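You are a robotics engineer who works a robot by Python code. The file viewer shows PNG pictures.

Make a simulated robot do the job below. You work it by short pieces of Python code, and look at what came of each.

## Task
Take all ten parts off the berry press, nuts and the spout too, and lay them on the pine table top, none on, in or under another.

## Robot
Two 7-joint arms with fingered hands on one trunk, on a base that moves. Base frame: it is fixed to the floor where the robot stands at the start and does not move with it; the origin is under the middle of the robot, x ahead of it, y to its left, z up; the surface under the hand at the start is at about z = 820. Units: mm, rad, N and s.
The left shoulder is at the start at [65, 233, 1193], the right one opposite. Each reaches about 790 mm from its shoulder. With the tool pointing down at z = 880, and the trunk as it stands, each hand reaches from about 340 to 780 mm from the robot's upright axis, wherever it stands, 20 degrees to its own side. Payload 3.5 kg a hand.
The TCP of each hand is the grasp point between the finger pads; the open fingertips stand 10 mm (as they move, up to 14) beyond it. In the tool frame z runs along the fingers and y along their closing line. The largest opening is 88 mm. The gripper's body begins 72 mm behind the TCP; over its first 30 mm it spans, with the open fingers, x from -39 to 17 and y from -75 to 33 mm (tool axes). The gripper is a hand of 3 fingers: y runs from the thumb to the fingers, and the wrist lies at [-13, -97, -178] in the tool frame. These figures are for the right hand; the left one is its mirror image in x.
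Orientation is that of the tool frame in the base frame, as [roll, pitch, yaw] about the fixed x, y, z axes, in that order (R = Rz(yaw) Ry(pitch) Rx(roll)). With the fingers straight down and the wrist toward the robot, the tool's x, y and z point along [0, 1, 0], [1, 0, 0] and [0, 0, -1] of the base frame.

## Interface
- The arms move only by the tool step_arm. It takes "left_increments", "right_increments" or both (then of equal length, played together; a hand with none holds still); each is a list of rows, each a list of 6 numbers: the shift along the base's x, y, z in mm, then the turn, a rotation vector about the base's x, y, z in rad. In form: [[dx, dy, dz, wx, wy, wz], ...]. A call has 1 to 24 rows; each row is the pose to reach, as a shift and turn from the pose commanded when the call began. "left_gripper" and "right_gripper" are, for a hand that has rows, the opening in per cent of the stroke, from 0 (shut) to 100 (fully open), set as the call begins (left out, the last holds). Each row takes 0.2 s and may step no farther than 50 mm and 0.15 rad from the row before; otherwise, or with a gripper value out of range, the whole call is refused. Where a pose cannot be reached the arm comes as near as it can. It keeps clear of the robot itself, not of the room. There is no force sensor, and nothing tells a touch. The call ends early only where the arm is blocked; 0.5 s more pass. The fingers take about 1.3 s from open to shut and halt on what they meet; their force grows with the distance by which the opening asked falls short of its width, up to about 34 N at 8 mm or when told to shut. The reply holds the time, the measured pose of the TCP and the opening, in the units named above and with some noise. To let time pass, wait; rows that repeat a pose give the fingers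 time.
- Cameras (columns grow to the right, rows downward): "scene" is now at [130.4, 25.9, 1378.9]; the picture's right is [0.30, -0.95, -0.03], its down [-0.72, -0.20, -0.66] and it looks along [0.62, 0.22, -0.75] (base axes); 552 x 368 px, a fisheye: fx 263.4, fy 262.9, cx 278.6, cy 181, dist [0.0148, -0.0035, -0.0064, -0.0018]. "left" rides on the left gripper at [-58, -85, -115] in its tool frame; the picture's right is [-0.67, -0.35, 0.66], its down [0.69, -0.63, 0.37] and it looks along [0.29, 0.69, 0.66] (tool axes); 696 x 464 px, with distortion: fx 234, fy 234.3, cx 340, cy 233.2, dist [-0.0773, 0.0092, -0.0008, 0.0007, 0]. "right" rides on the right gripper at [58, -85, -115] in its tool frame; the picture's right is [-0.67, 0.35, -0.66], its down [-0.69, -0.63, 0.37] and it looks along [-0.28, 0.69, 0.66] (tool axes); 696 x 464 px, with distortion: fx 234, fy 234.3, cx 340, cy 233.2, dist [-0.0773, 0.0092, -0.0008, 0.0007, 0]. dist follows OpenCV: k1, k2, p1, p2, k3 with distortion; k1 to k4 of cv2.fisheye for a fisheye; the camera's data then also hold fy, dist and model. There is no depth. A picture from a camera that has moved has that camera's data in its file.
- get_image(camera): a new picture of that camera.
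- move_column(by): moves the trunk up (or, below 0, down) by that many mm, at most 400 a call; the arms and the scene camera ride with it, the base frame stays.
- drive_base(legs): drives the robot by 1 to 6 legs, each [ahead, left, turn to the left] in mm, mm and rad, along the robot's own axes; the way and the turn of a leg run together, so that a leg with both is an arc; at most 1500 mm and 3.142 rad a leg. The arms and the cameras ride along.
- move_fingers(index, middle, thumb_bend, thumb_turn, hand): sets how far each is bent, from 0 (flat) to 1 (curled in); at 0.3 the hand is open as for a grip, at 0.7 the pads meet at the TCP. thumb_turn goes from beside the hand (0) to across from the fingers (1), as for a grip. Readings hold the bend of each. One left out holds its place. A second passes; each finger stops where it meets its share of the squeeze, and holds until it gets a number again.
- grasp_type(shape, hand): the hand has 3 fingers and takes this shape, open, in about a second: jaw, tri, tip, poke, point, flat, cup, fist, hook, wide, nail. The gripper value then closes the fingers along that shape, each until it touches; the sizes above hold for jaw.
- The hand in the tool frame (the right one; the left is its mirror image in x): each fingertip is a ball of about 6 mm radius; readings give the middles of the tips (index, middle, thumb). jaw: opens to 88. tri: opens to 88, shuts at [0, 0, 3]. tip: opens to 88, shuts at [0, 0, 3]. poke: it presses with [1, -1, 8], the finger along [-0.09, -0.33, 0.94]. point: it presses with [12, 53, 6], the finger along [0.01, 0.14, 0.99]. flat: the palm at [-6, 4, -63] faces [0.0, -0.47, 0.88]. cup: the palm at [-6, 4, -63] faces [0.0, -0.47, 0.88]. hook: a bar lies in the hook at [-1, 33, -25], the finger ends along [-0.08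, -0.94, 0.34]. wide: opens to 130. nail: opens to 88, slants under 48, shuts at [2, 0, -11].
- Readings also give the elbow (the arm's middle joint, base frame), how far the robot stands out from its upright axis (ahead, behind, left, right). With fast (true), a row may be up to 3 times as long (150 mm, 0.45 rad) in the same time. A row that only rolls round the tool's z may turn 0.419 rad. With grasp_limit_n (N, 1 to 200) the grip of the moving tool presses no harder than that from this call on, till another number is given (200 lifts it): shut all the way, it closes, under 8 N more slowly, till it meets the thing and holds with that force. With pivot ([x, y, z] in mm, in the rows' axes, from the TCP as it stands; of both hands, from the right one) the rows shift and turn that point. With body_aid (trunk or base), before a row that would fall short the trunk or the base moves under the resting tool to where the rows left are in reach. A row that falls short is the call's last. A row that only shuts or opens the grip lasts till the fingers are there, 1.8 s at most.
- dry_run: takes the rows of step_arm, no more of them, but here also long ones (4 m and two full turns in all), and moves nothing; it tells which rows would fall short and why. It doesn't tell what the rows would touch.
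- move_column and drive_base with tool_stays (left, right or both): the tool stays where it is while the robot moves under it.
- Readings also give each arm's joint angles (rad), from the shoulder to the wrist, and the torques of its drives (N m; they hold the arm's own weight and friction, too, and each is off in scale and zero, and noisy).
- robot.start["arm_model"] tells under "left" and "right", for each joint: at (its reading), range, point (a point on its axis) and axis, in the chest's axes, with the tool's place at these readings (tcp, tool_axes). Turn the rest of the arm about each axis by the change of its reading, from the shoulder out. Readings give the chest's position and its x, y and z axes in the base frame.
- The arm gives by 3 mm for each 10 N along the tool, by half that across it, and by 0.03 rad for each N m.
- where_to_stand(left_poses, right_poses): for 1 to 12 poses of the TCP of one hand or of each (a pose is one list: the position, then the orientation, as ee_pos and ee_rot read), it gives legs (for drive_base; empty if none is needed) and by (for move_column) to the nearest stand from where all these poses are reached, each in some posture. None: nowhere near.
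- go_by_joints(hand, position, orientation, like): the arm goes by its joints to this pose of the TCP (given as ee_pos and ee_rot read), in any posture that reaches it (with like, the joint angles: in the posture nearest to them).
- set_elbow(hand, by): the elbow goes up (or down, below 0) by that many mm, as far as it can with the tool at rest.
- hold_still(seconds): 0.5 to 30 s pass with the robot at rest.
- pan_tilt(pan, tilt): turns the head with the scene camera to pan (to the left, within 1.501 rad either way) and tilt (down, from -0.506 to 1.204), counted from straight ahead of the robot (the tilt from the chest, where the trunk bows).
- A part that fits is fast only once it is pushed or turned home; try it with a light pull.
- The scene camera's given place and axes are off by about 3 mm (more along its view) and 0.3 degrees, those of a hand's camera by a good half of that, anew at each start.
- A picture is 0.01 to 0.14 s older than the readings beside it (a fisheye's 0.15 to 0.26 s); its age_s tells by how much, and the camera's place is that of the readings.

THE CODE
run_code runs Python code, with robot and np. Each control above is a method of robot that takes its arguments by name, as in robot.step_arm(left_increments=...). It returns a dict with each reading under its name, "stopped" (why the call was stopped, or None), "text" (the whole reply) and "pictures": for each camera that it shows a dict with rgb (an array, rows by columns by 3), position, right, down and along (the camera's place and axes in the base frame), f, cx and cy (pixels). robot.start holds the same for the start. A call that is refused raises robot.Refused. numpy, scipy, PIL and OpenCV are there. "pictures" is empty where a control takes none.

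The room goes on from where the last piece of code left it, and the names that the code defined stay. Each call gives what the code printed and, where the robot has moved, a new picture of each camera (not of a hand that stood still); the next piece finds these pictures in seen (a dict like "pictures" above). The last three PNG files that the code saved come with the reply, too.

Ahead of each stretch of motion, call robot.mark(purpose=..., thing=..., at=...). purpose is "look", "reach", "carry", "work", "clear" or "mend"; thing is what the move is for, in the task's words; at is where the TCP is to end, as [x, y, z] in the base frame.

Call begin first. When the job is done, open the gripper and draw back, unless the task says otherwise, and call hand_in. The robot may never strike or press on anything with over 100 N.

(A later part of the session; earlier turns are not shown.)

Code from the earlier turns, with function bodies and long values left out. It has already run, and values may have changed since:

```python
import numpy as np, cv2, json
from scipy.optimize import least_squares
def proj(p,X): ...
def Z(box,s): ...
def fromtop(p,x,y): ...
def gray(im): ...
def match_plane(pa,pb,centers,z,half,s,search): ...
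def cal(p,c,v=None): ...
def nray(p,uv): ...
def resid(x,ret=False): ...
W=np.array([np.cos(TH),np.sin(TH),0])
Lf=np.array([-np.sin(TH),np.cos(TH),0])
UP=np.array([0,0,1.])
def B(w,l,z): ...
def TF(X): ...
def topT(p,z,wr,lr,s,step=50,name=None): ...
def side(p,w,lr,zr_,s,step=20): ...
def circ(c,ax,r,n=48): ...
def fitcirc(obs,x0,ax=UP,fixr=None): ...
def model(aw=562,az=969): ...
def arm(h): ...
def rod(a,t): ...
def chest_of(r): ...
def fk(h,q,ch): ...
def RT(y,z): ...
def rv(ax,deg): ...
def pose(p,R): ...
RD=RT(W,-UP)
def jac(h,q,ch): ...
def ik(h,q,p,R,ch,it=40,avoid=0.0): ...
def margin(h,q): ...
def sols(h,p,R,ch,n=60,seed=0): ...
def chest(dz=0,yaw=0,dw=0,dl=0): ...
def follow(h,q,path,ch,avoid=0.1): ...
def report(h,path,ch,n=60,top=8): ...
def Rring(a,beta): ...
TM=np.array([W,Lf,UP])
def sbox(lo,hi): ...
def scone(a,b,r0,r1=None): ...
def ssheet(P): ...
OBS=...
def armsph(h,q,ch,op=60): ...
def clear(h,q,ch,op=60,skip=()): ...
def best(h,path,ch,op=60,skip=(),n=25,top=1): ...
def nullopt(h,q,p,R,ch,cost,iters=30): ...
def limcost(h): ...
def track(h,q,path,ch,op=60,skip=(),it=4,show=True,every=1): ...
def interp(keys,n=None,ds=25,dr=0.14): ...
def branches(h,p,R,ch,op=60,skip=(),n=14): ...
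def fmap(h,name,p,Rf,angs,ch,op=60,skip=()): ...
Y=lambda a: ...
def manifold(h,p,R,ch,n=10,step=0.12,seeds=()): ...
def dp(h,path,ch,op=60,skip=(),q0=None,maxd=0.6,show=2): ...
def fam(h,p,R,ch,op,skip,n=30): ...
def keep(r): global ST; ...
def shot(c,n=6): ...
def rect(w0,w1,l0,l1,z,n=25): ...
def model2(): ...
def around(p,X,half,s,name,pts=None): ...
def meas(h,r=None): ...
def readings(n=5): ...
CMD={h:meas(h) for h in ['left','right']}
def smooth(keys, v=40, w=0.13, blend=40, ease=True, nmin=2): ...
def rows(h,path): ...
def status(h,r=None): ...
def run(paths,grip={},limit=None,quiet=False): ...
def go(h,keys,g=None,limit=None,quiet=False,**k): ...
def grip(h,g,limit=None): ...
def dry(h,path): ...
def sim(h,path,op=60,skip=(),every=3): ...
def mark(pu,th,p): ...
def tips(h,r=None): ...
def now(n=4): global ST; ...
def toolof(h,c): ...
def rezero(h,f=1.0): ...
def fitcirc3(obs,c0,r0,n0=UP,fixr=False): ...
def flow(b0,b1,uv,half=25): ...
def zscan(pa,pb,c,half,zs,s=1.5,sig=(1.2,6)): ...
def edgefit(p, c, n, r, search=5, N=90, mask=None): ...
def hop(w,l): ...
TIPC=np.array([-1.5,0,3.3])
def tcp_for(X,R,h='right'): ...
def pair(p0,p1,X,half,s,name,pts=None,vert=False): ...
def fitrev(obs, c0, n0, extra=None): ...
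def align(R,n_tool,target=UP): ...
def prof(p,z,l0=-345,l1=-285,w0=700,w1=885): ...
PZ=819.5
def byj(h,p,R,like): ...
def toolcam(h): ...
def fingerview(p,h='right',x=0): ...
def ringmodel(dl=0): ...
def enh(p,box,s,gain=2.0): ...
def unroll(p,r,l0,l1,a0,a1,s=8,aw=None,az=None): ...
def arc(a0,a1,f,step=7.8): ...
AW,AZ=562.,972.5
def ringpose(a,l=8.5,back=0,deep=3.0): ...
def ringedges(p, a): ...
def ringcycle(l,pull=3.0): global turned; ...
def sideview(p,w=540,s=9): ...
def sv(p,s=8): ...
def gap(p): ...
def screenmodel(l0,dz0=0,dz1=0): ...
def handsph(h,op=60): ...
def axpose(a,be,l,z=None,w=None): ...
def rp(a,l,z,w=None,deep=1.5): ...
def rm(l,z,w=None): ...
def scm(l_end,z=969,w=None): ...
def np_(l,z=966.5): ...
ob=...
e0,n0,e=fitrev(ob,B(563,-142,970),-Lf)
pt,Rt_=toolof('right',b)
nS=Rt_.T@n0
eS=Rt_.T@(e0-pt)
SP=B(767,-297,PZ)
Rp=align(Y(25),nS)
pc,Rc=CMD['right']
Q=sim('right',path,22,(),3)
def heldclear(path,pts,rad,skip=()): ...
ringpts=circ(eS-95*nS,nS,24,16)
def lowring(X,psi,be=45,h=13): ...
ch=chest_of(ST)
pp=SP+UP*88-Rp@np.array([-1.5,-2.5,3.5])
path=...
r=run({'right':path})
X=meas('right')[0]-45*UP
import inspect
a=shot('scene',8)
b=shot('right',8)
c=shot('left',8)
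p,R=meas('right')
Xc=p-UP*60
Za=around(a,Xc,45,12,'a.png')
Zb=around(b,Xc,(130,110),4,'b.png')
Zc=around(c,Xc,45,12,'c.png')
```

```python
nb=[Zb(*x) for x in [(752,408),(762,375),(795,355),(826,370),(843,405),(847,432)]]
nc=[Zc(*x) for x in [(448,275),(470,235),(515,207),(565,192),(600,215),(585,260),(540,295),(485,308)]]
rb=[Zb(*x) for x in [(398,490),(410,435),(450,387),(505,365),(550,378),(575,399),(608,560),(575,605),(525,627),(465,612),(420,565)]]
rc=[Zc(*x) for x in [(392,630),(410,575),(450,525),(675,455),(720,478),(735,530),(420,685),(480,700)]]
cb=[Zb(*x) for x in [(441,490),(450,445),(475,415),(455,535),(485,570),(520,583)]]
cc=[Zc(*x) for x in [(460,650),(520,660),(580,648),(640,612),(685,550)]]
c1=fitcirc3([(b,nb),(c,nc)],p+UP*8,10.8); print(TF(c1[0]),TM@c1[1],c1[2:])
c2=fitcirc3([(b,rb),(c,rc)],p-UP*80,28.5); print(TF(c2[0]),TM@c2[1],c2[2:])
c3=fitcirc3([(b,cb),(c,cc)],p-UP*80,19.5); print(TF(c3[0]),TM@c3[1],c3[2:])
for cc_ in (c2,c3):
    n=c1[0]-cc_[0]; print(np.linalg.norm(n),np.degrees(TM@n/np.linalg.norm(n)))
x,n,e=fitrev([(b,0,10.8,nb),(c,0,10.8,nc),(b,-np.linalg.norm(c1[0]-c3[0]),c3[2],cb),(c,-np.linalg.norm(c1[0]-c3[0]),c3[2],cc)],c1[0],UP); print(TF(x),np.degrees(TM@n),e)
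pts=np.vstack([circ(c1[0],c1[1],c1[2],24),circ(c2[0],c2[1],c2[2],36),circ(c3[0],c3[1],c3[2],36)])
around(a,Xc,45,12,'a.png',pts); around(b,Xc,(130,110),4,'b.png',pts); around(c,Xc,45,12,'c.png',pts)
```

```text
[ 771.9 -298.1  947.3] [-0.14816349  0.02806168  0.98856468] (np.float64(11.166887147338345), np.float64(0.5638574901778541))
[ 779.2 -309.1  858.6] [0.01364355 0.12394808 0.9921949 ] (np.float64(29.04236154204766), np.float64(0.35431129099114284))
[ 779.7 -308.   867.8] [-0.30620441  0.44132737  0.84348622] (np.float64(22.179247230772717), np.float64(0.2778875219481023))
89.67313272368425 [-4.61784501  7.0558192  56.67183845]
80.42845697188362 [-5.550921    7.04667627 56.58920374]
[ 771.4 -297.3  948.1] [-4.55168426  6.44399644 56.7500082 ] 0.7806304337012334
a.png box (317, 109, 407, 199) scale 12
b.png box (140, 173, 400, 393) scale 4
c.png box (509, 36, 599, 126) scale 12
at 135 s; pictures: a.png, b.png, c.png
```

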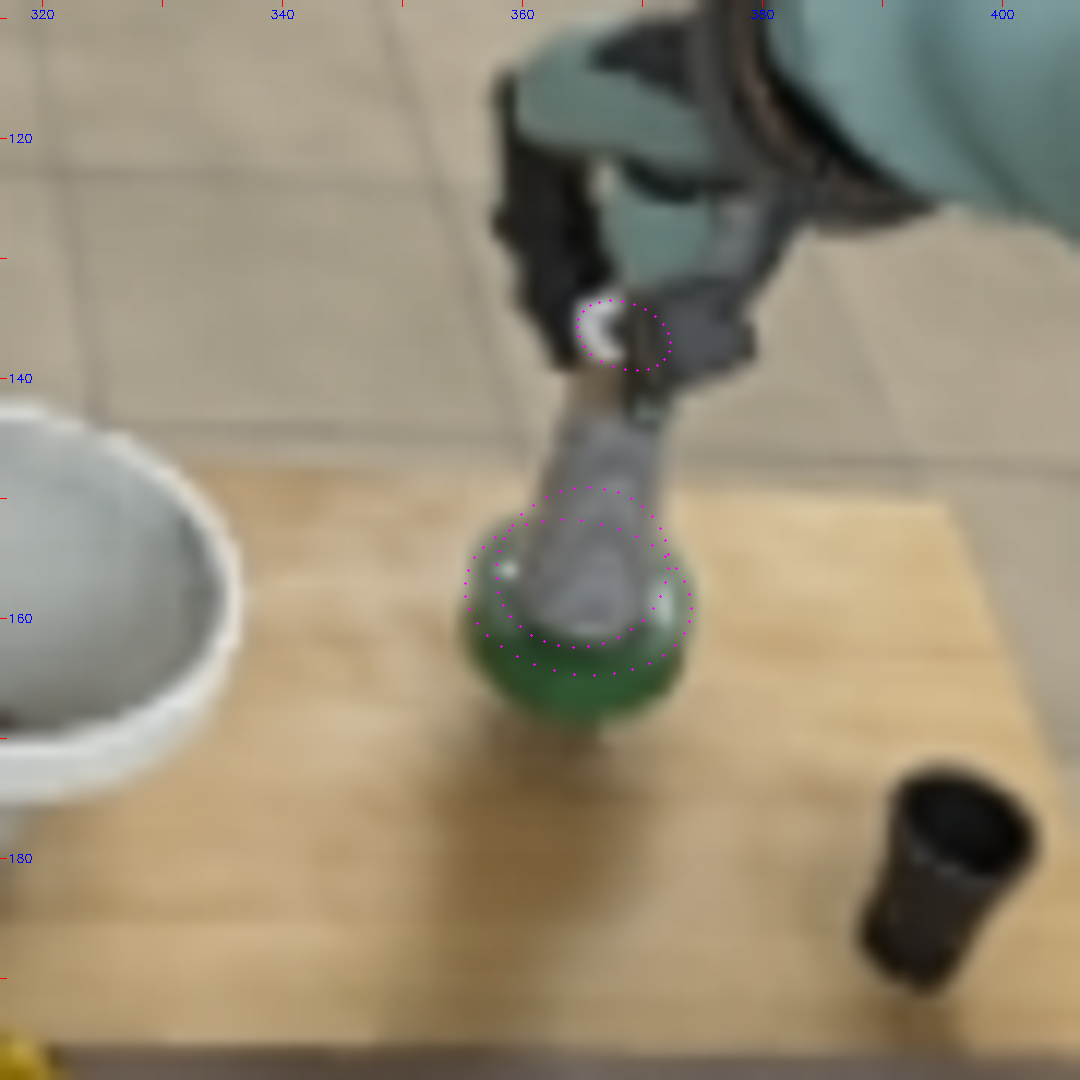

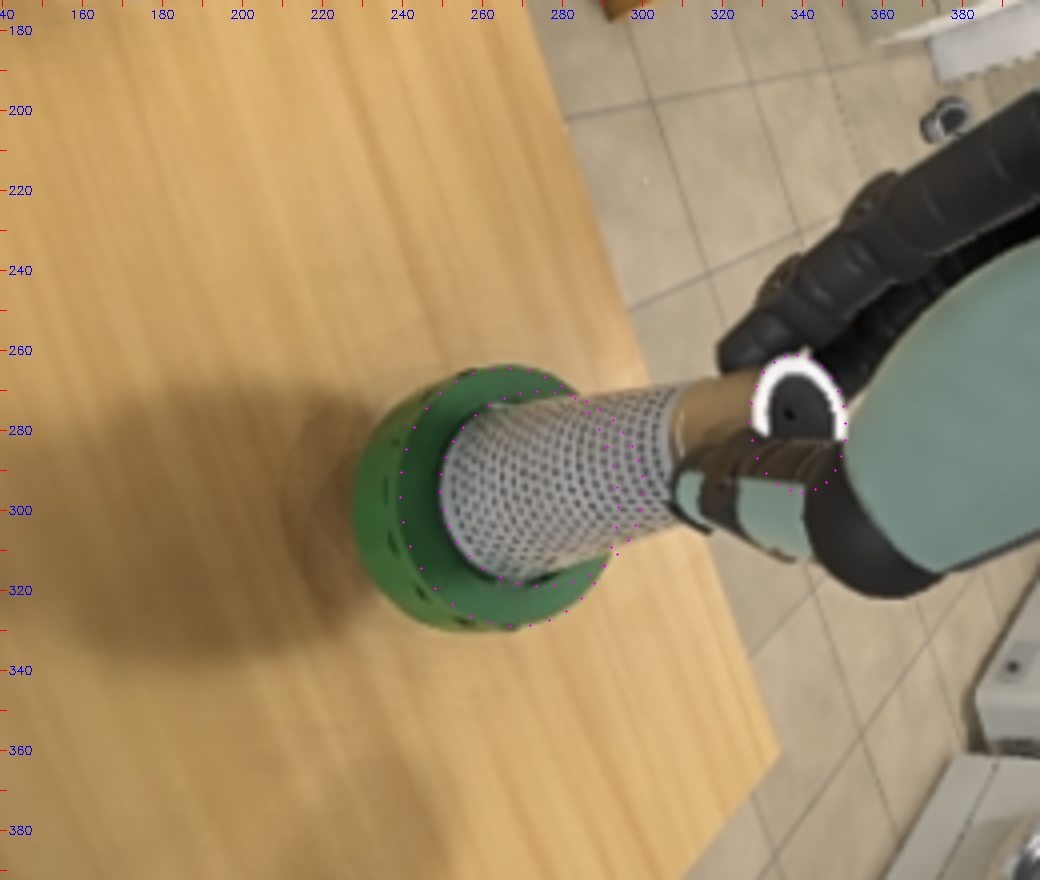

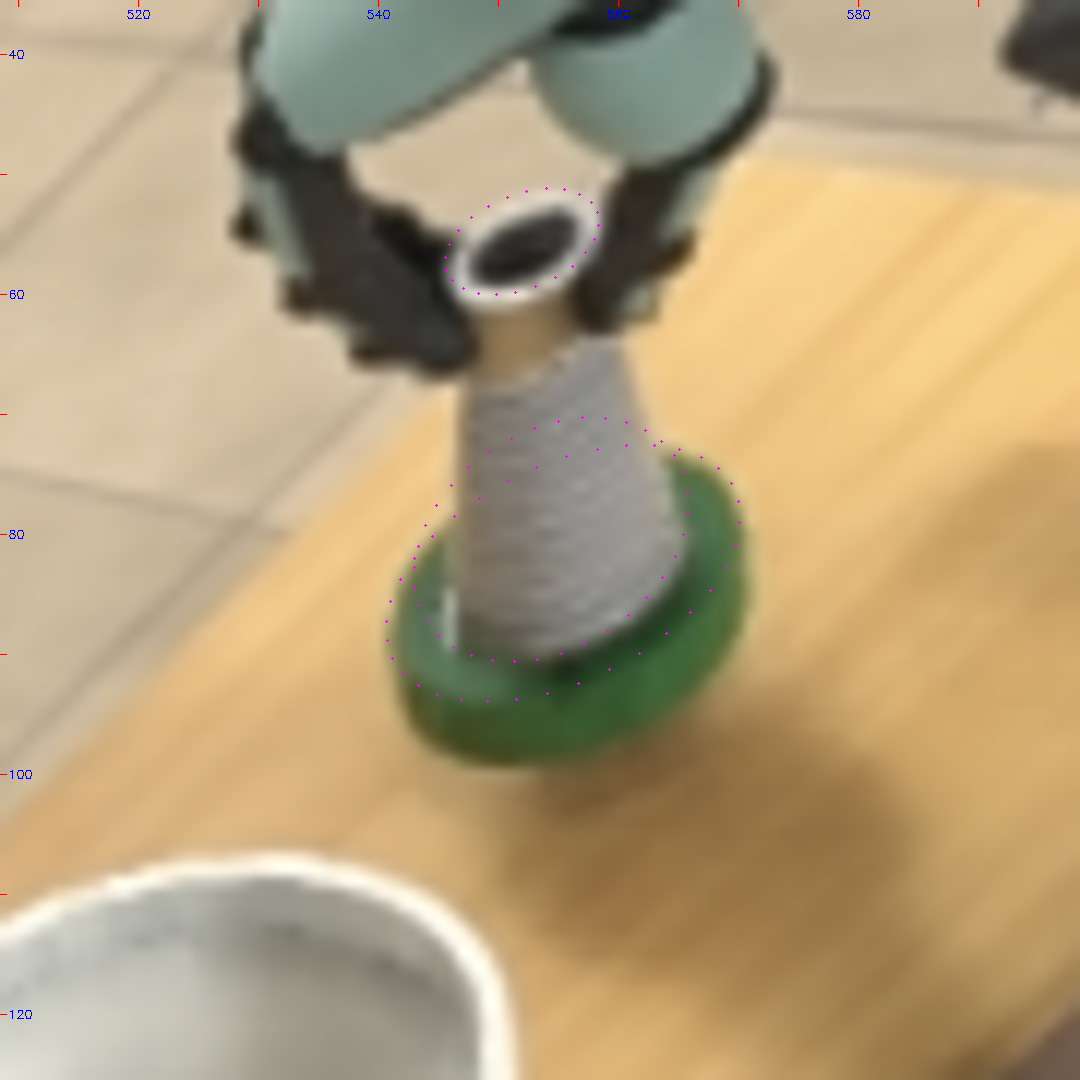

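```python
ra=[Za(*x) for x in [(466,600),(480,550),(510,523),(665,535),(690,575),(694,615)]]
na=[Za(*x) for x in [(576,325),(585,302),(610,295),(590,352),(615,360)]]
def resid(p,C,uvs,off):
    Cc=proj(p,C)+off; r=[]
    for uv in uvs:
        d=np.linalg.norm(Cc-uv,axis=1); i=d.argmin(); t=Cc[(i+1)%len(Cc)]-Cc[i-1]; t/=np.linalg.norm(t); v=np.array(uv)-Cc[i]; r.append(t[0]*v[1]-t[1]*v[0])
    return r
tipc=p+R@np.array([-2.7,-3.5,3])
def f(x):
    top=x[:3]; n=UP+x[3]*W+x[4]*Lf; n=n/np.linalg.norm(n); L=x[5]
    Cn=circ(top,n,x[6],360); Cr=circ(top-n*L+x[13]*W+x[14]*Lf,n,x[7],360); Cb=circ(top-n*(L-x[15]),n,x[12],360)
    r=resid(b,Cn,nb,0)+resid(b,Cr,rb,0)+resid(b,Cb,cb,0)+resid(c,Cn,nc,x[8:10])+resid(c,Cr,rc,x[8:10])+resid(c,Cb,cc,x[8:10])+resid(a,Cn,na,x[10:12])+resid(a,Cr,ra,x[10:12])
    d=(tipc-top); d=d-n*(d@n)
    return r+list(d*0.3)+[(x[6]-10.8)*0.5,(x[7]-28.5)*0.7,x[13]*0.5,x[14]*0.5,x[15]*.3]+list(x[8:12]*0.1)
s=least_squares(f,np.r_[p+UP*8,0,0,85,10.8,28.5,0,0,0,0,20,0,0,0],x_scale=[1,1,1,.02,.02]+[1]*11,loss='soft_l1')
x=s.x; print(TF(x[:3]),np.degrees(x[3:5]).round(1),x[5:].round(1),np.std(s.fun))
J=s.jac; print(np.degrees(np.sqrt(np.diag(np.linalg.inv(J.T@J)))[3:5])*0.5)
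n=UP+x[3]*W+x[4]*Lf; n/=np.linalg.norm(n); print('tool',R.T@n,'ringtop',TF(x[:3]-n*x[5]))
pts=np.vstack([circ(x[:3],n,x[6],24),circ(x[:3]-n*x[5],n,x[7],36),circ(x[:3]-n*(x[5]+19.5),n,x[7],36),circ(x[:3]-n*(x[5]-x[15]),n,x[12],36)])
around(b,Xc,(130,110),4,'b.png',pts)
```

```text
[ 769.9 -297.2  949.5] [-4.1  6.8] [86.4 11.1 27.9 -0.4  1.4  0.1 -0.3 19.7 -0.2 -0.5  2.2] 0.4012577262862353
[0.81029797 0.47066638]
tool [-0.10287189  0.00633871 -0.99467442] ringtop [ 775.9 -307.3  863.9]
b.png box (140, 173, 400, 393) scale 4
at 135 s; pictures: b.png
```

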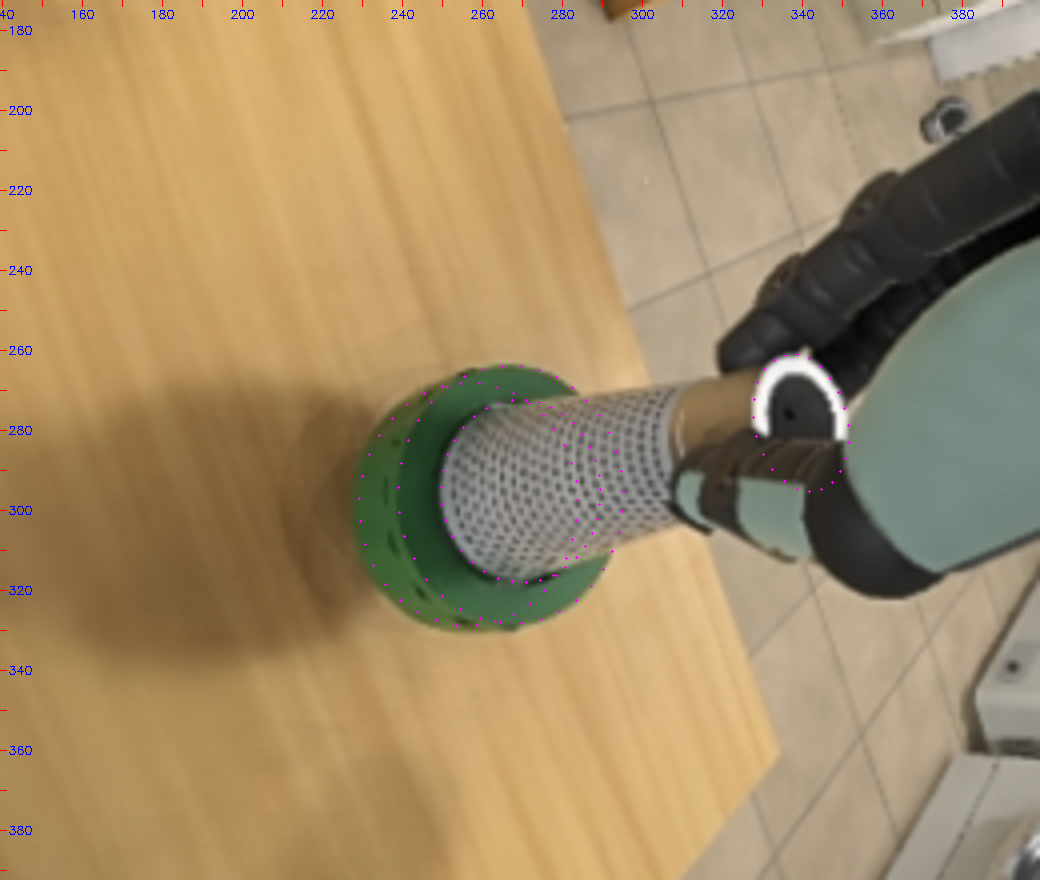

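```python
nS=R.T@n; topS=R.T@(x[:3]-p); LS=x[5]
pc,Rc=CMD['right']; Rp=align(Rc,nS)
SP=B(769,-297,PZ)
# TCP for which the ring's top face (as it hangs) would be at z
def scr(z): return SP+UP*(z-PZ+LS)-Rp@topS
print(TF(scr(PZ+7)),TF(pc))
mark('carry','screen',scr(PZ+7))
go('right',[(scr(PZ+28),Rp),(scr(PZ+12),Rp)],v=9,w=0.05,blend=16)
print(ST['right_joint torques'],ST['right_fingertips'])
b=shot('right',4); p,R=meas('right'); top=p+R@topS; n=R@nS
pts=np.vstack([circ(top,n,11.1,24),circ(top-n*(LS-2.2),n,19.7,36),circ(SP+UP*20,UP,27.9,36),circ(SP,UP,27.9,36)])
Zb=around(b,p-UP*60,(130,110),4,'b.png',pts)
```

```text
[ 766.1 -293.5  906.2] [ 768.2 -293.9  942.6]
right t 137.0 at [ 765.8 -292.7  912.1] off [-0.3  0.9  0.9] rot off [-0.1  0.2 -0.1] grip 0.0 q [ 1.21  0.71 -0.86  0.96  1.42 -1.08  0.25] elbow [ 398. -420. 1098.] chest z 1175.0
[15.18, 5.43, 5.24, 1.97, 0.03, 0.34, -0.11] [[5.1, 0.4, 3.7], [-7.9, 2.3, 2.6], [-1.8, -0.5, 0.9]]
b.png box (145, 176, 405, 396) scale 4
at 137 s; pictures: scene, right, b.png
```

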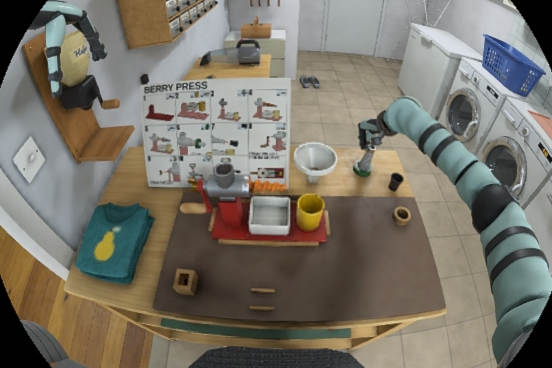

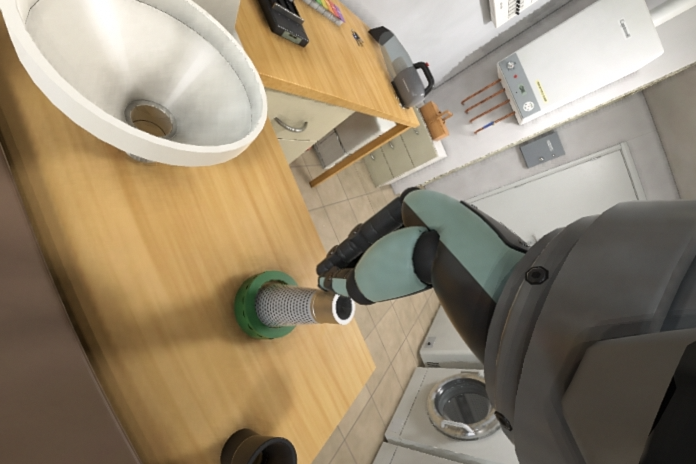

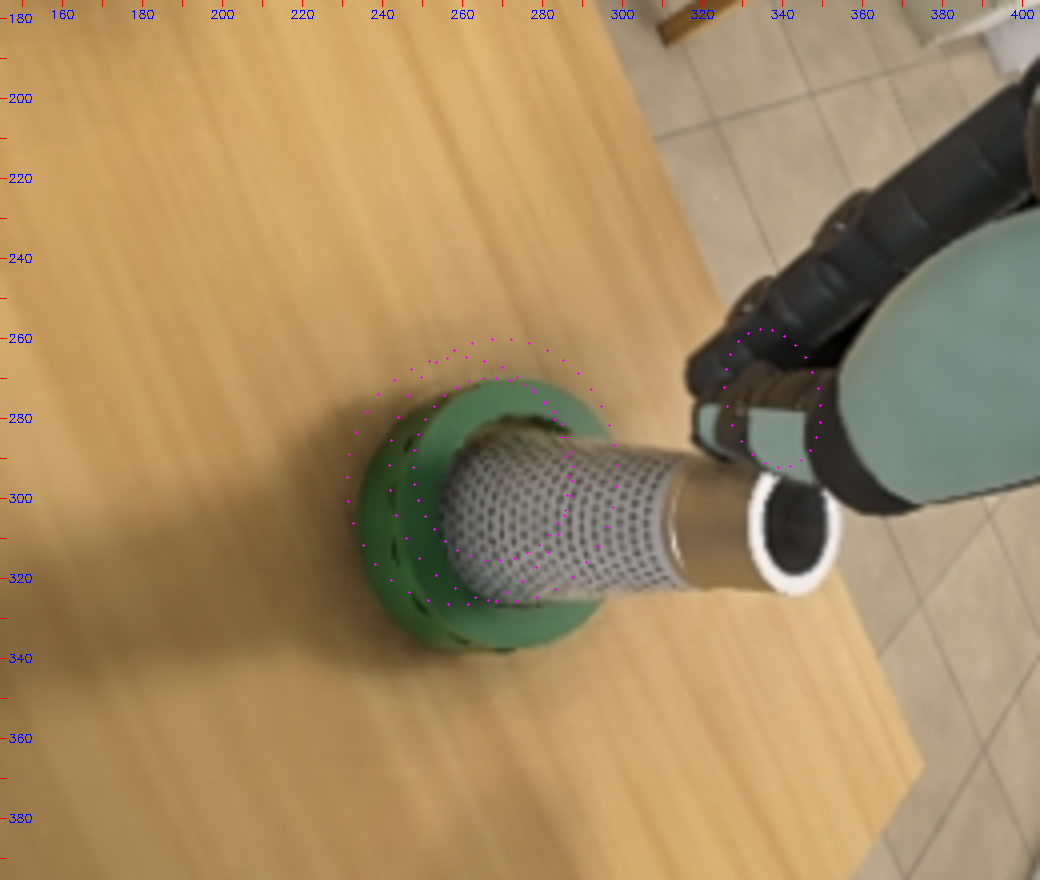

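```python
a=shot('scene',8); b=shot('right',8); c=shot('left',8)
Xc=SP+UP*45-Lf*10
Za=around(a,Xc,36,14,'a.png'); Zb=around(b,Xc,(85,60),6,'b.png'); Zc=around(c,Xc,36,14,'c.png')
```

```text
a.png box (329, 122, 401, 194) scale 14
b.png box (209, 239, 379, 359) scale 6
c.png box (522, 46, 594, 118) scale 14
at 137 s; pictures: a.png, b.png, c.png
```

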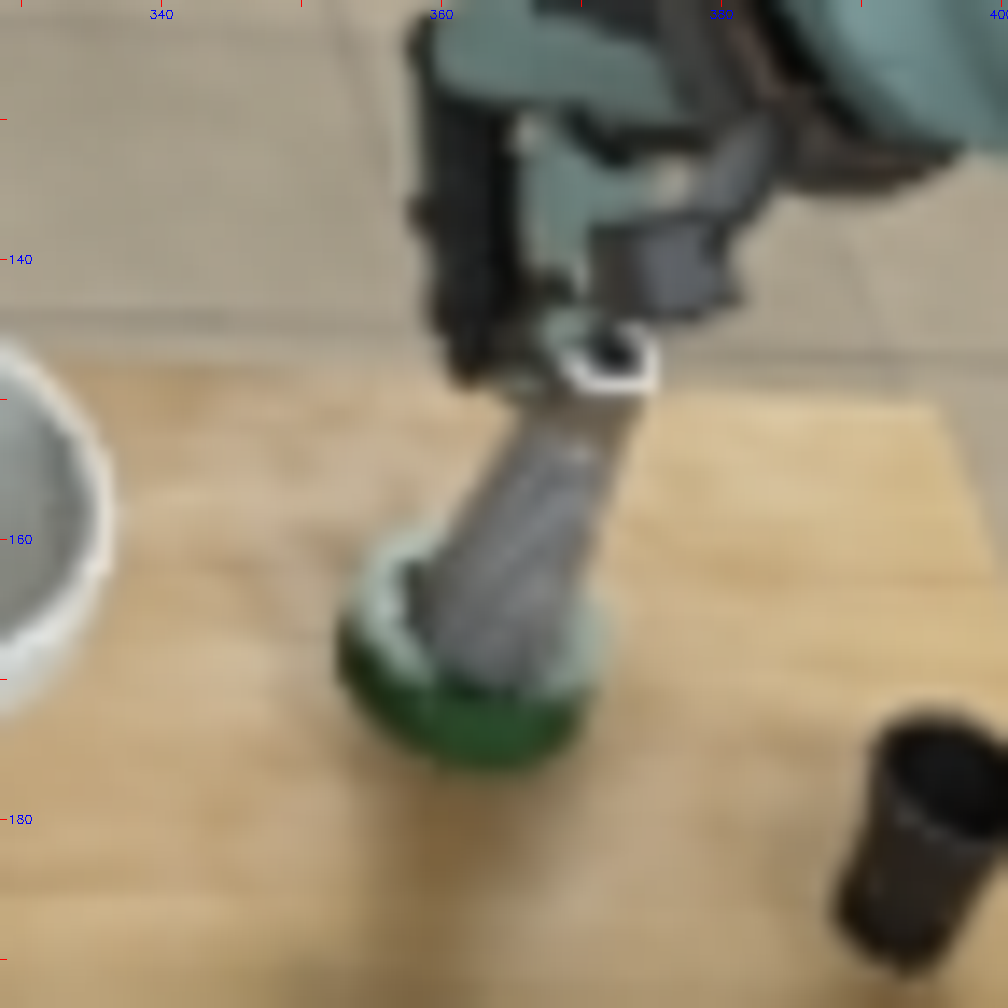

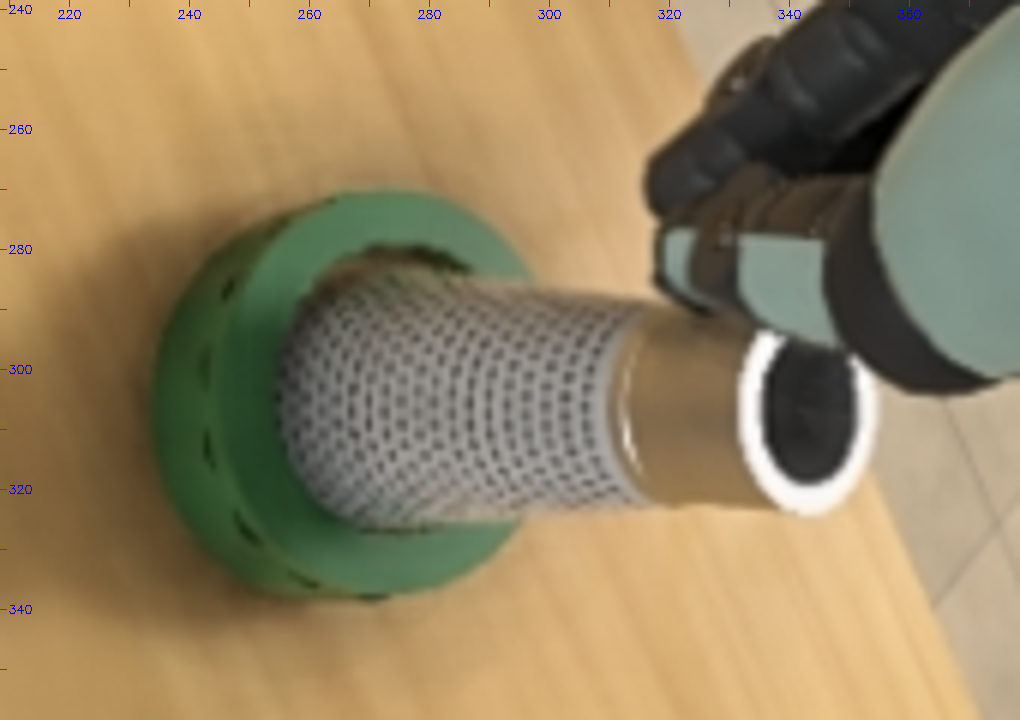

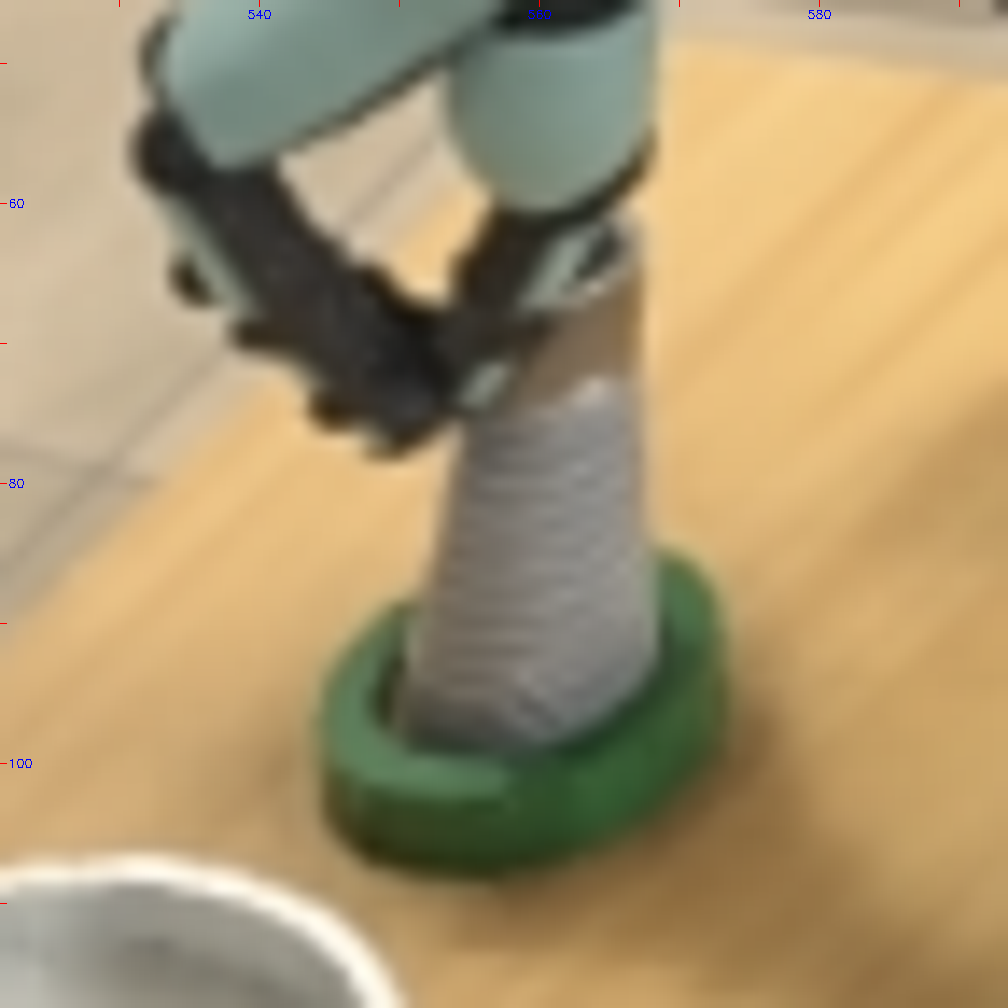

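```python
nb=[Zb(*x) for x in [(738,420),(748,365),(765,335),(750,475),(775,505),(808,516),(845,498),(870,450),(877,410)]]
nc=[Zc(*x) for x in [(640,240),(635,270),(595,300),(560,318)]]
na=[Za(*x) for x in [(565,365),(590,390),(630,396),(657,375),(650,340)]]
rb=[Zb(*x) for x in [(214,410),(225,330),(265,250),(330,200),(390,189),(460,207),(510,250),(535,285),(520,522),(480,572),(420,597),(340,592),(270,545),(228,470)]]
rc=[Zc(*x) for x in [(318,725),(340,665),(410,600),(665,548),(700,570),(715,620),(350,780),(420,798),(500,795)]]
ra=[Za(*x) for x in [(345,600),(370,550),(420,522),(605,600),(612,645),(585,692),(400,672)]]
bb=[Zb(*x) for x in [(152,400),(160,335),(190,275),(165,480),(200,545),(250,585)]]
def f(x):
    top=x[:3]; n=UP+x[3]*W+x[4]*Lf; n=n/np.linalg.norm(n); rt=B(x[5],x[6],PZ+x[7])
    Cn=circ(top,n,11.1,360); Cr=circ(rt,UP,x[8],360); Cb=circ(rt-UP*x[7],UP,x[8],360)
    r=resid(b,Cn,nb,0)+resid(b,Cr,rb,0)+resid(b,Cb,bb,0)+resid(c,Cn,nc,x[9:11])+resid(c,Cr,rc,x[9:11])+resid(a,Cn,na,x[11:13])+resid(a,Cr,ra,x[11:13])
    return r+[x[3]*20,x[4]*20,(x[7]-20)*0.3]+list((x[9:13]-[-0.4,1.4,0.1,-0.3])*0.3)
s=least_squares(f,np.r_[B(770,-312,913),0,0,772,-305,20,28,0,0,0,0],x_scale=[1,1,1,.02,.02]+[1]*8,loss='soft_l1')
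x=s.x; print(TF(x[:3]),np.degrees(x[3:5]).round(1),x[5:].round(1),np.std(s.fun))
p,R=meas('right'); print([TF(p+R@np.array(t)) for t in ST['right_fingertips']])
SN=x[:3].copy(); SR=B(x[5],x[6],PZ)
pts=np.vstack([circ(SN,UP,11.1,24),circ(SR+UP*x[7],UP,x[8],36),circ(SR,UP,x[8],36),circ(B(*TF(SN)[:2],PZ+20),UP,18,36)])
Zb=around(b,Xc,(85,60),6,'b.png',pts)
```

```text
[ 769.6 -319.2  910.2] [-1.5 -1.4] [ 7.674e+02 -3.066e+02  1.990e+01  2.860e+01 -5.000e-01  2.200e+00
 -4.000e-01 -1.000e-01] 0.3543179905055356
[array([ 764.2, -288.3,  907.9]), array([ 771.3, -299.1,  910.3]), array([ 766.2, -294.6,  911.4])]
b.png box (209, 239, 379, 359) scale 6
at 137 s; pictures: b.png
```

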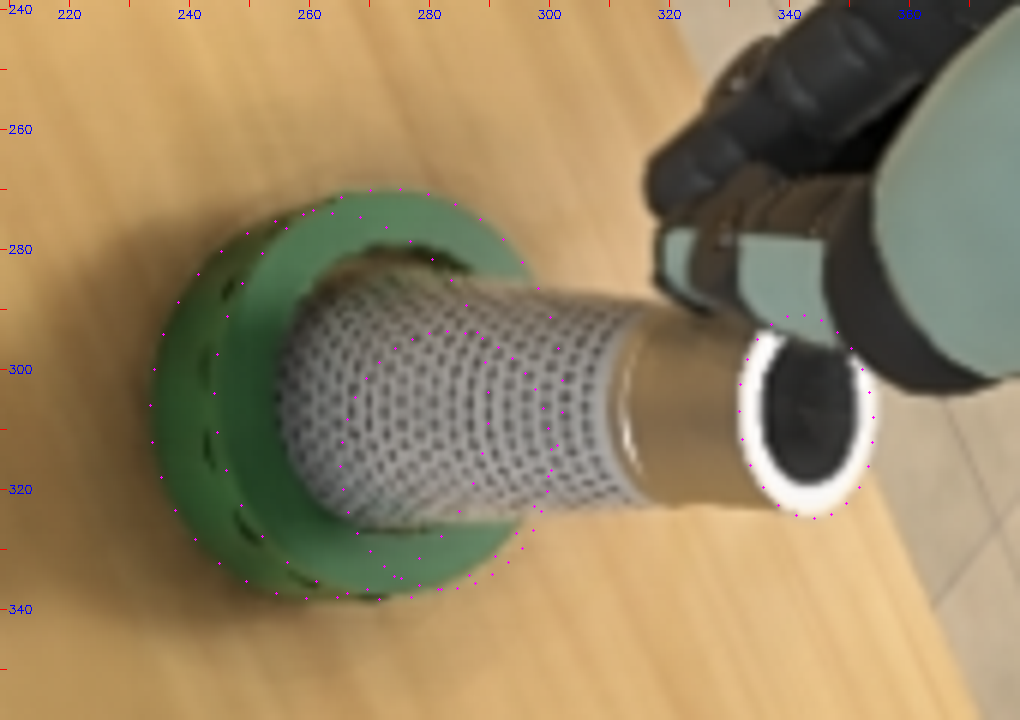

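```python
pc,Rc=CMD['right']
e=pc+Lf*26-W*14+UP*4
mark('mend','screen',e)
path=[(pc+Lf*dl-W*dw+UP*dz,Rc) for dl,dw,dz in [(2,0,0),(5,0,0),(8,0,0),(11,1,0.5),(15,3,1),(21,8,2.5),(26,14,4)]]
run({'right':path})
a=shot('scene',8); b=shot('right',8); c=shot('left',8)
Xc=SR+UP*45
Za=around(a,Xc,36,14,'a.png'); Zb=around(b,Xc,(85,60),6,'b.png'); Zc=around(c,Xc,36,14,'c.png')
```

```text
right t 138.8 at [ 753.4 -268.4  914.8] off [ 1.3 -0.8 -0.4] rot off [-0.1  0.2 -0.1] grip 0.0 q [ 1.2   0.72 -0.89  1.09  1.36 -1.12  0.4 ] elbow [ 394. -423. 1098.] chest z 1175.0
a.png box (329, 123, 401, 195) scale 14
b.png box (230, 261, 400, 381) scale 6
c.png box (522, 47, 594, 119) scale 14
at 139 s; pictures: scene, right, a.png, b.png, c.png
```

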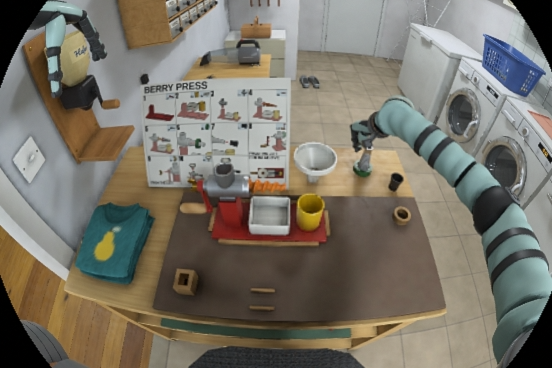

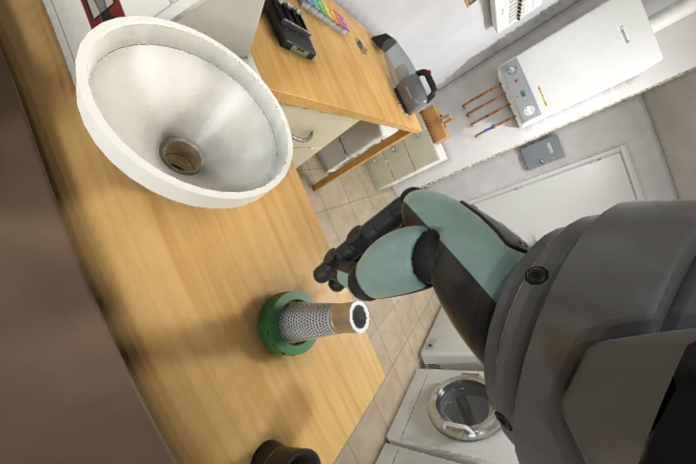

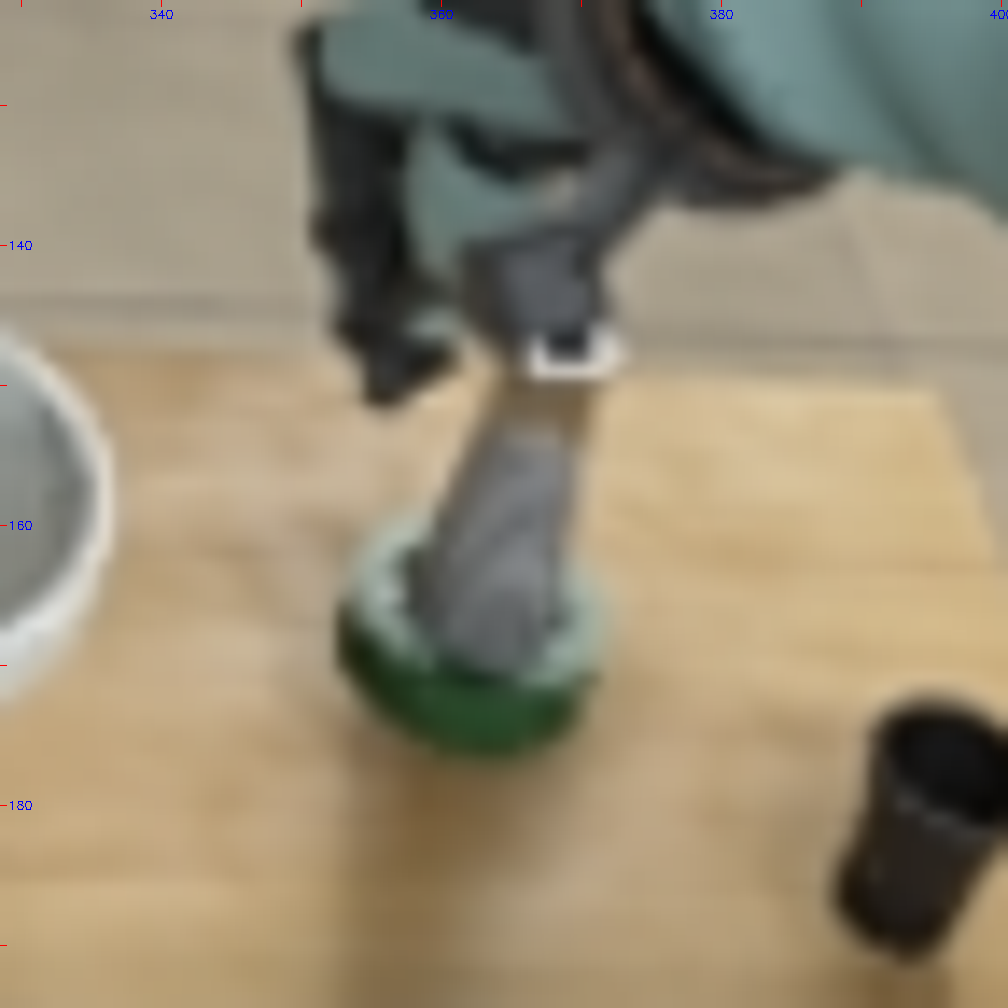

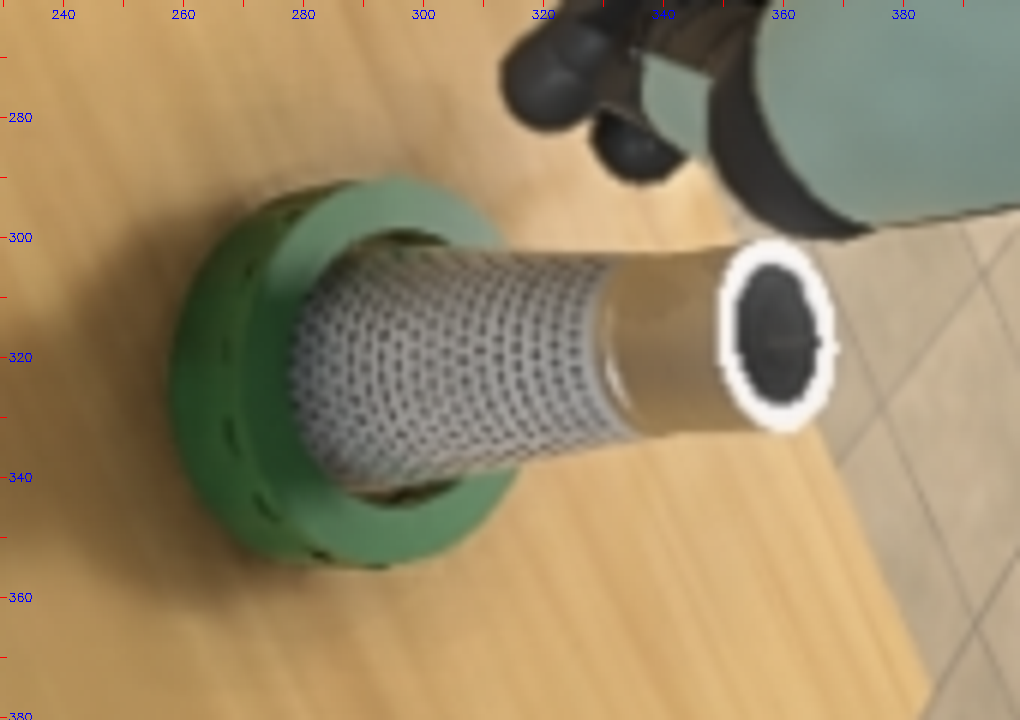

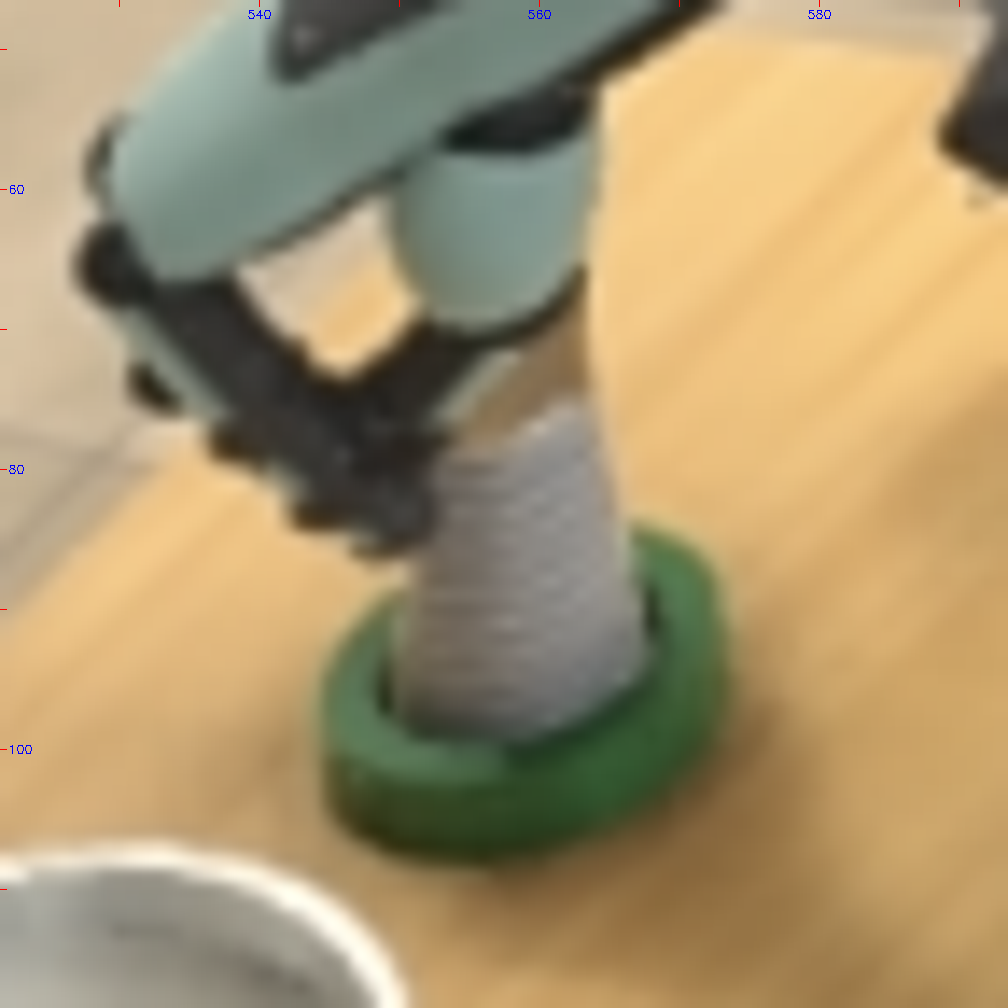

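```python
nb=[Zb(*x) for x in [(717,330),(728,268),(768,237),(815,265),(838,340),(822,405),(785,434),(735,400)]]
rb=[Zb(*x) for x in [(233,370),(245,290),(290,220),(350,183),(400,178),(460,200),(507,246),(518,470),(480,522),(420,558),(370,566),(300,538),(252,470)]]
bb=[Zb(*x) for x in [(168,380),(178,310),(205,250),(180,460),(215,525),(250,555)]]
rc=[Zc(*x) for x in [(320,710),(340,650),(400,590),(640,521),(695,550),(715,605),(350,765),(420,784),(500,780)]]
ra=[Za(*x) for x in [(345,585),(370,535),(420,508),(605,585),(612,630),(585,678),(400,658)]]
def f(x):
    top=B(x[0],x[1],x[2]); rt=B(x[3],x[4],PZ+x[5])
    Cn=circ(top,UP,x[11],360); Cr=circ(rt,UP,x[6],360); Cb=circ(rt-UP*x[5],UP,x[6],360)
    r=resid(b,Cn,nb,0)+resid(b,Cr,rb,0)+resid(b,Cb,bb,0)+resid(c,Cr,rc,x[7:9])+resid(a,Cr,ra,x[9:11])
    return r+[(x[5]-20)*0.3,(x[11]-11.1)*3,(x[0]-x[3])*.3,(x[1]-x[4])*.3]+list((x[7:11]-[-0.4,1.4,0.1,-0.3])*0.3)
s=least_squares(f,np.r_[767,-307,910,767,-307,20,28.5,0,0,0,0,11.1],loss='soft_l1'); x=s.x; print(x.round(1),np.std(s.fun))
SR=B(x[3],x[4],PZ); print(TIPC); print(OBS.keys()); print(OBS['screen']); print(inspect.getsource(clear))
```

```text
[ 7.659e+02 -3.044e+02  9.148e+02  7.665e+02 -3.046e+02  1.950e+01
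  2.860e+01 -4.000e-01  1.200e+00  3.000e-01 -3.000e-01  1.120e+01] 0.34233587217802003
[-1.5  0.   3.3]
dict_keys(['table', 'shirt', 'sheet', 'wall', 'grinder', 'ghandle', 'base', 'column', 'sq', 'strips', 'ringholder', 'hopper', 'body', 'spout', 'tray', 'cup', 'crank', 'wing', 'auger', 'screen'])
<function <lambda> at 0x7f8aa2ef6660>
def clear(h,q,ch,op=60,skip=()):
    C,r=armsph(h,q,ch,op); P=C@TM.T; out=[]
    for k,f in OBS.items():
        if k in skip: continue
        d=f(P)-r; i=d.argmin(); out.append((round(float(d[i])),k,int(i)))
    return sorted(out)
at 139 s; pictures: none, as the robot has not moved
```

```python
sw,sl=766.2,-304.5; SR=B(sw,sl,PZ)
_s1=scone((sw,sl,PZ),(sw,sl,PZ+74),21,12); _s2=scone((sw,sl,PZ+74),(sw,sl,915),11.2)
OBS['screen']=lambda P,_s1=_s1,_s2=_s2:np.minimum(_s1(P),_s2(P))
OBS['mat']=sbox((320,-445,800),(652,215,833))
for psi in (45,55,65):
    pg,Rg=lowring(SR,psi,45,12)
    hz=Rg[:,2]*[1,1,0]; hz/=np.linalg.norm(hz)
    pre=pg-hz*48+UP*40
    path=smooth([CMD['right'],(pre+UP*10-hz*5,Rg),(pg-hz*12+UP*10,Rg),(pg,Rg)],v=25,w=0.13,blend=30)
    print('psi',psi,len(path)); Q=sim('right',path,76,every=2)
    ch=chest_of(ST); print(clear('right',Q[-1],ch,76)[:6])
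```

```text
psi 45 10
[ 750. -267.  912.] [ 1.18  0.72 -0.91  1.12  1.3  -1.1   0.4 ] m1.09  [ 396. -423. 1095.] [(38, 'screen', 5), (39, 'hopper', 0)]
[ 741. -266.  902.] [ 1.14  0.75 -0.98  1.29  1.05 -1.06  0.44] m1.16  [ 386. -435. 1086.] [(28, 'hopper', 1), (39, 'screen', 5)]
[ 732. -265.  891.] [ 1.09  0.77 -1.04  1.41  0.78 -1.05  0.46] m1.10  [ 377. -443. 1075.] [(5, 'hopper', 3), (42, 'screen', 5)]
[ 738. -276.  866.] [ 1.05  0.75 -1.09  1.38  0.55 -0.95  0.42] m1.13  [ 371. -442. 1060.] [(-3, 'hopper', 4), (32, 'screen', 5)]
[ 760. -298.  838.] [ 1.05  0.71 -1.12  1.19  0.51 -0.77  0.35] m1.11  [ 375. -430. 1055.] [(6, 'table', 0), (11, 'hopper', 15)]
[ 764. -302.  833.] [ 1.06  0.7  -1.13  1.15  0.51 -0.73  0.33] m1.10  [ 376. -427. 1054.] [(1, 'table', 0), (12, 'screen', 22)]
least (-6, 'hopper', 3)
[(1, 'table', 0), (12, 'screen', 22), (13, 'hopper', 15), (14, 'mat', 20), (45, 'spout', 10), (50, 'ringholder', 20)]
psi 55 11
[ 750. -268.  913.] [ 1.18  0.72 -0.9   1.12  1.31 -1.09  0.38] m1.08  [ 395. -424. 1095.] [(38, 'screen', 5), (40, 'hopper', 0)]
[ 740. -269.  903.] [ 1.13  0.77 -0.95  1.28  1.12 -1.02  0.33] m1.17  [ 383. -442. 1086.] [(29, 'hopper', 1), (38, 'screen', 5)]
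[ 731. -271.  894.] [ 1.07  0.81 -0.99  1.41  0.91 -0.94  0.27] m1.11  [ 370. -456. 1076.] [(13, 'hopper', 3), (40, 'screen', 5)]
[ 723. -273.  883.] [ 1.    0.84 -1.02  1.49  0.68 -0.85  0.2 ] m1.02  [ 357. -467. 1065.] [(-3, 'hopper', 3), (43, 'screen', 5)]
[ 749. -292.  849.] [ 1.01  0.78 -1.07  1.29  0.62 -0.65  0.08] m1.19  [ 362. -453. 1057.] [(14, 'hopper', 9), (17, 'table', 0)]
[ 763. -303.  833.] [ 1.03  0.75 -1.11  1.15  0.64 -0.54  0.  ] m1.11  [ 369. -441. 1055.] [(1, 'table', 0), (12, 'screen', 22)]
least (-3, 'hopper', 3)
[(1, 'table', 0), (12, 'screen', 22), (14, 'mat', 20), (18, 'hopper', 15), (25, 'ringholder', 20), (41, 'spout', 12)]
psi 65 12
[ 750. -268.  913.] [ 1.18  0.73 -0.89  1.12  1.33 -1.09  0.36] m1.08  [ 395. -425. 1095.] [(37, 'screen', 5), (40, 'hopper', 0)]
[ 740. -272.  905.] [ 1.11  0.78 -0.92  1.27  1.19 -0.99  0.24] m1.19  [ 380. -445. 1086.] [(31, 'hopper', 1), (36, 'screen', 5)]
[ 731. -275.  896.] [ 1.05  0.84 -0.95  1.39  1.05 -0.87  0.1 ] m1.13  [ 366. -463. 1078.] [(17, 'hopper', 2), (38, 'screen', 5)]
[ 721. -278.  888.] [ 0.99  0.89 -0.98  1.47  0.91 -0.75 -0.05] m1.04  [ 351. -478. 1071.] [(7, 'hopper', 3), (42, 'screen', 5)]
[ 732. -288.  865.] [ 0.98  0.88 -1.04  1.39  0.84 -0.56 -0.25] m1.12  [ 349. -477. 1065.] [(8, 'hopper', 4), (31, 'ringholder', 20)]
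[ 758. -301.  837.] [ 1.05  0.81 -1.15  1.16  0.96 -0.38 -0.43] m1.12  [ 366. -455. 1066.] [(6, 'table', 0), (8, 'ringholder', 20)]
[ 763. -303.  833.] [ 1.07  0.79 -1.19  1.11  1.01 -0.34 -0.48] m1.07  [ 370. -450. 1068.] [(1, 'table', 0), (7, 'ringholder', 20)]
least (1, 'table', 0)
[(1, 'table', 0), (7, 'ringholder', 20), (12, 'screen', 22), (14, 'mat', 20), (25, 'hopper', 15), (34, 'spout', 13)]
at 139 s; pictures: none, as the robot has not moved
```

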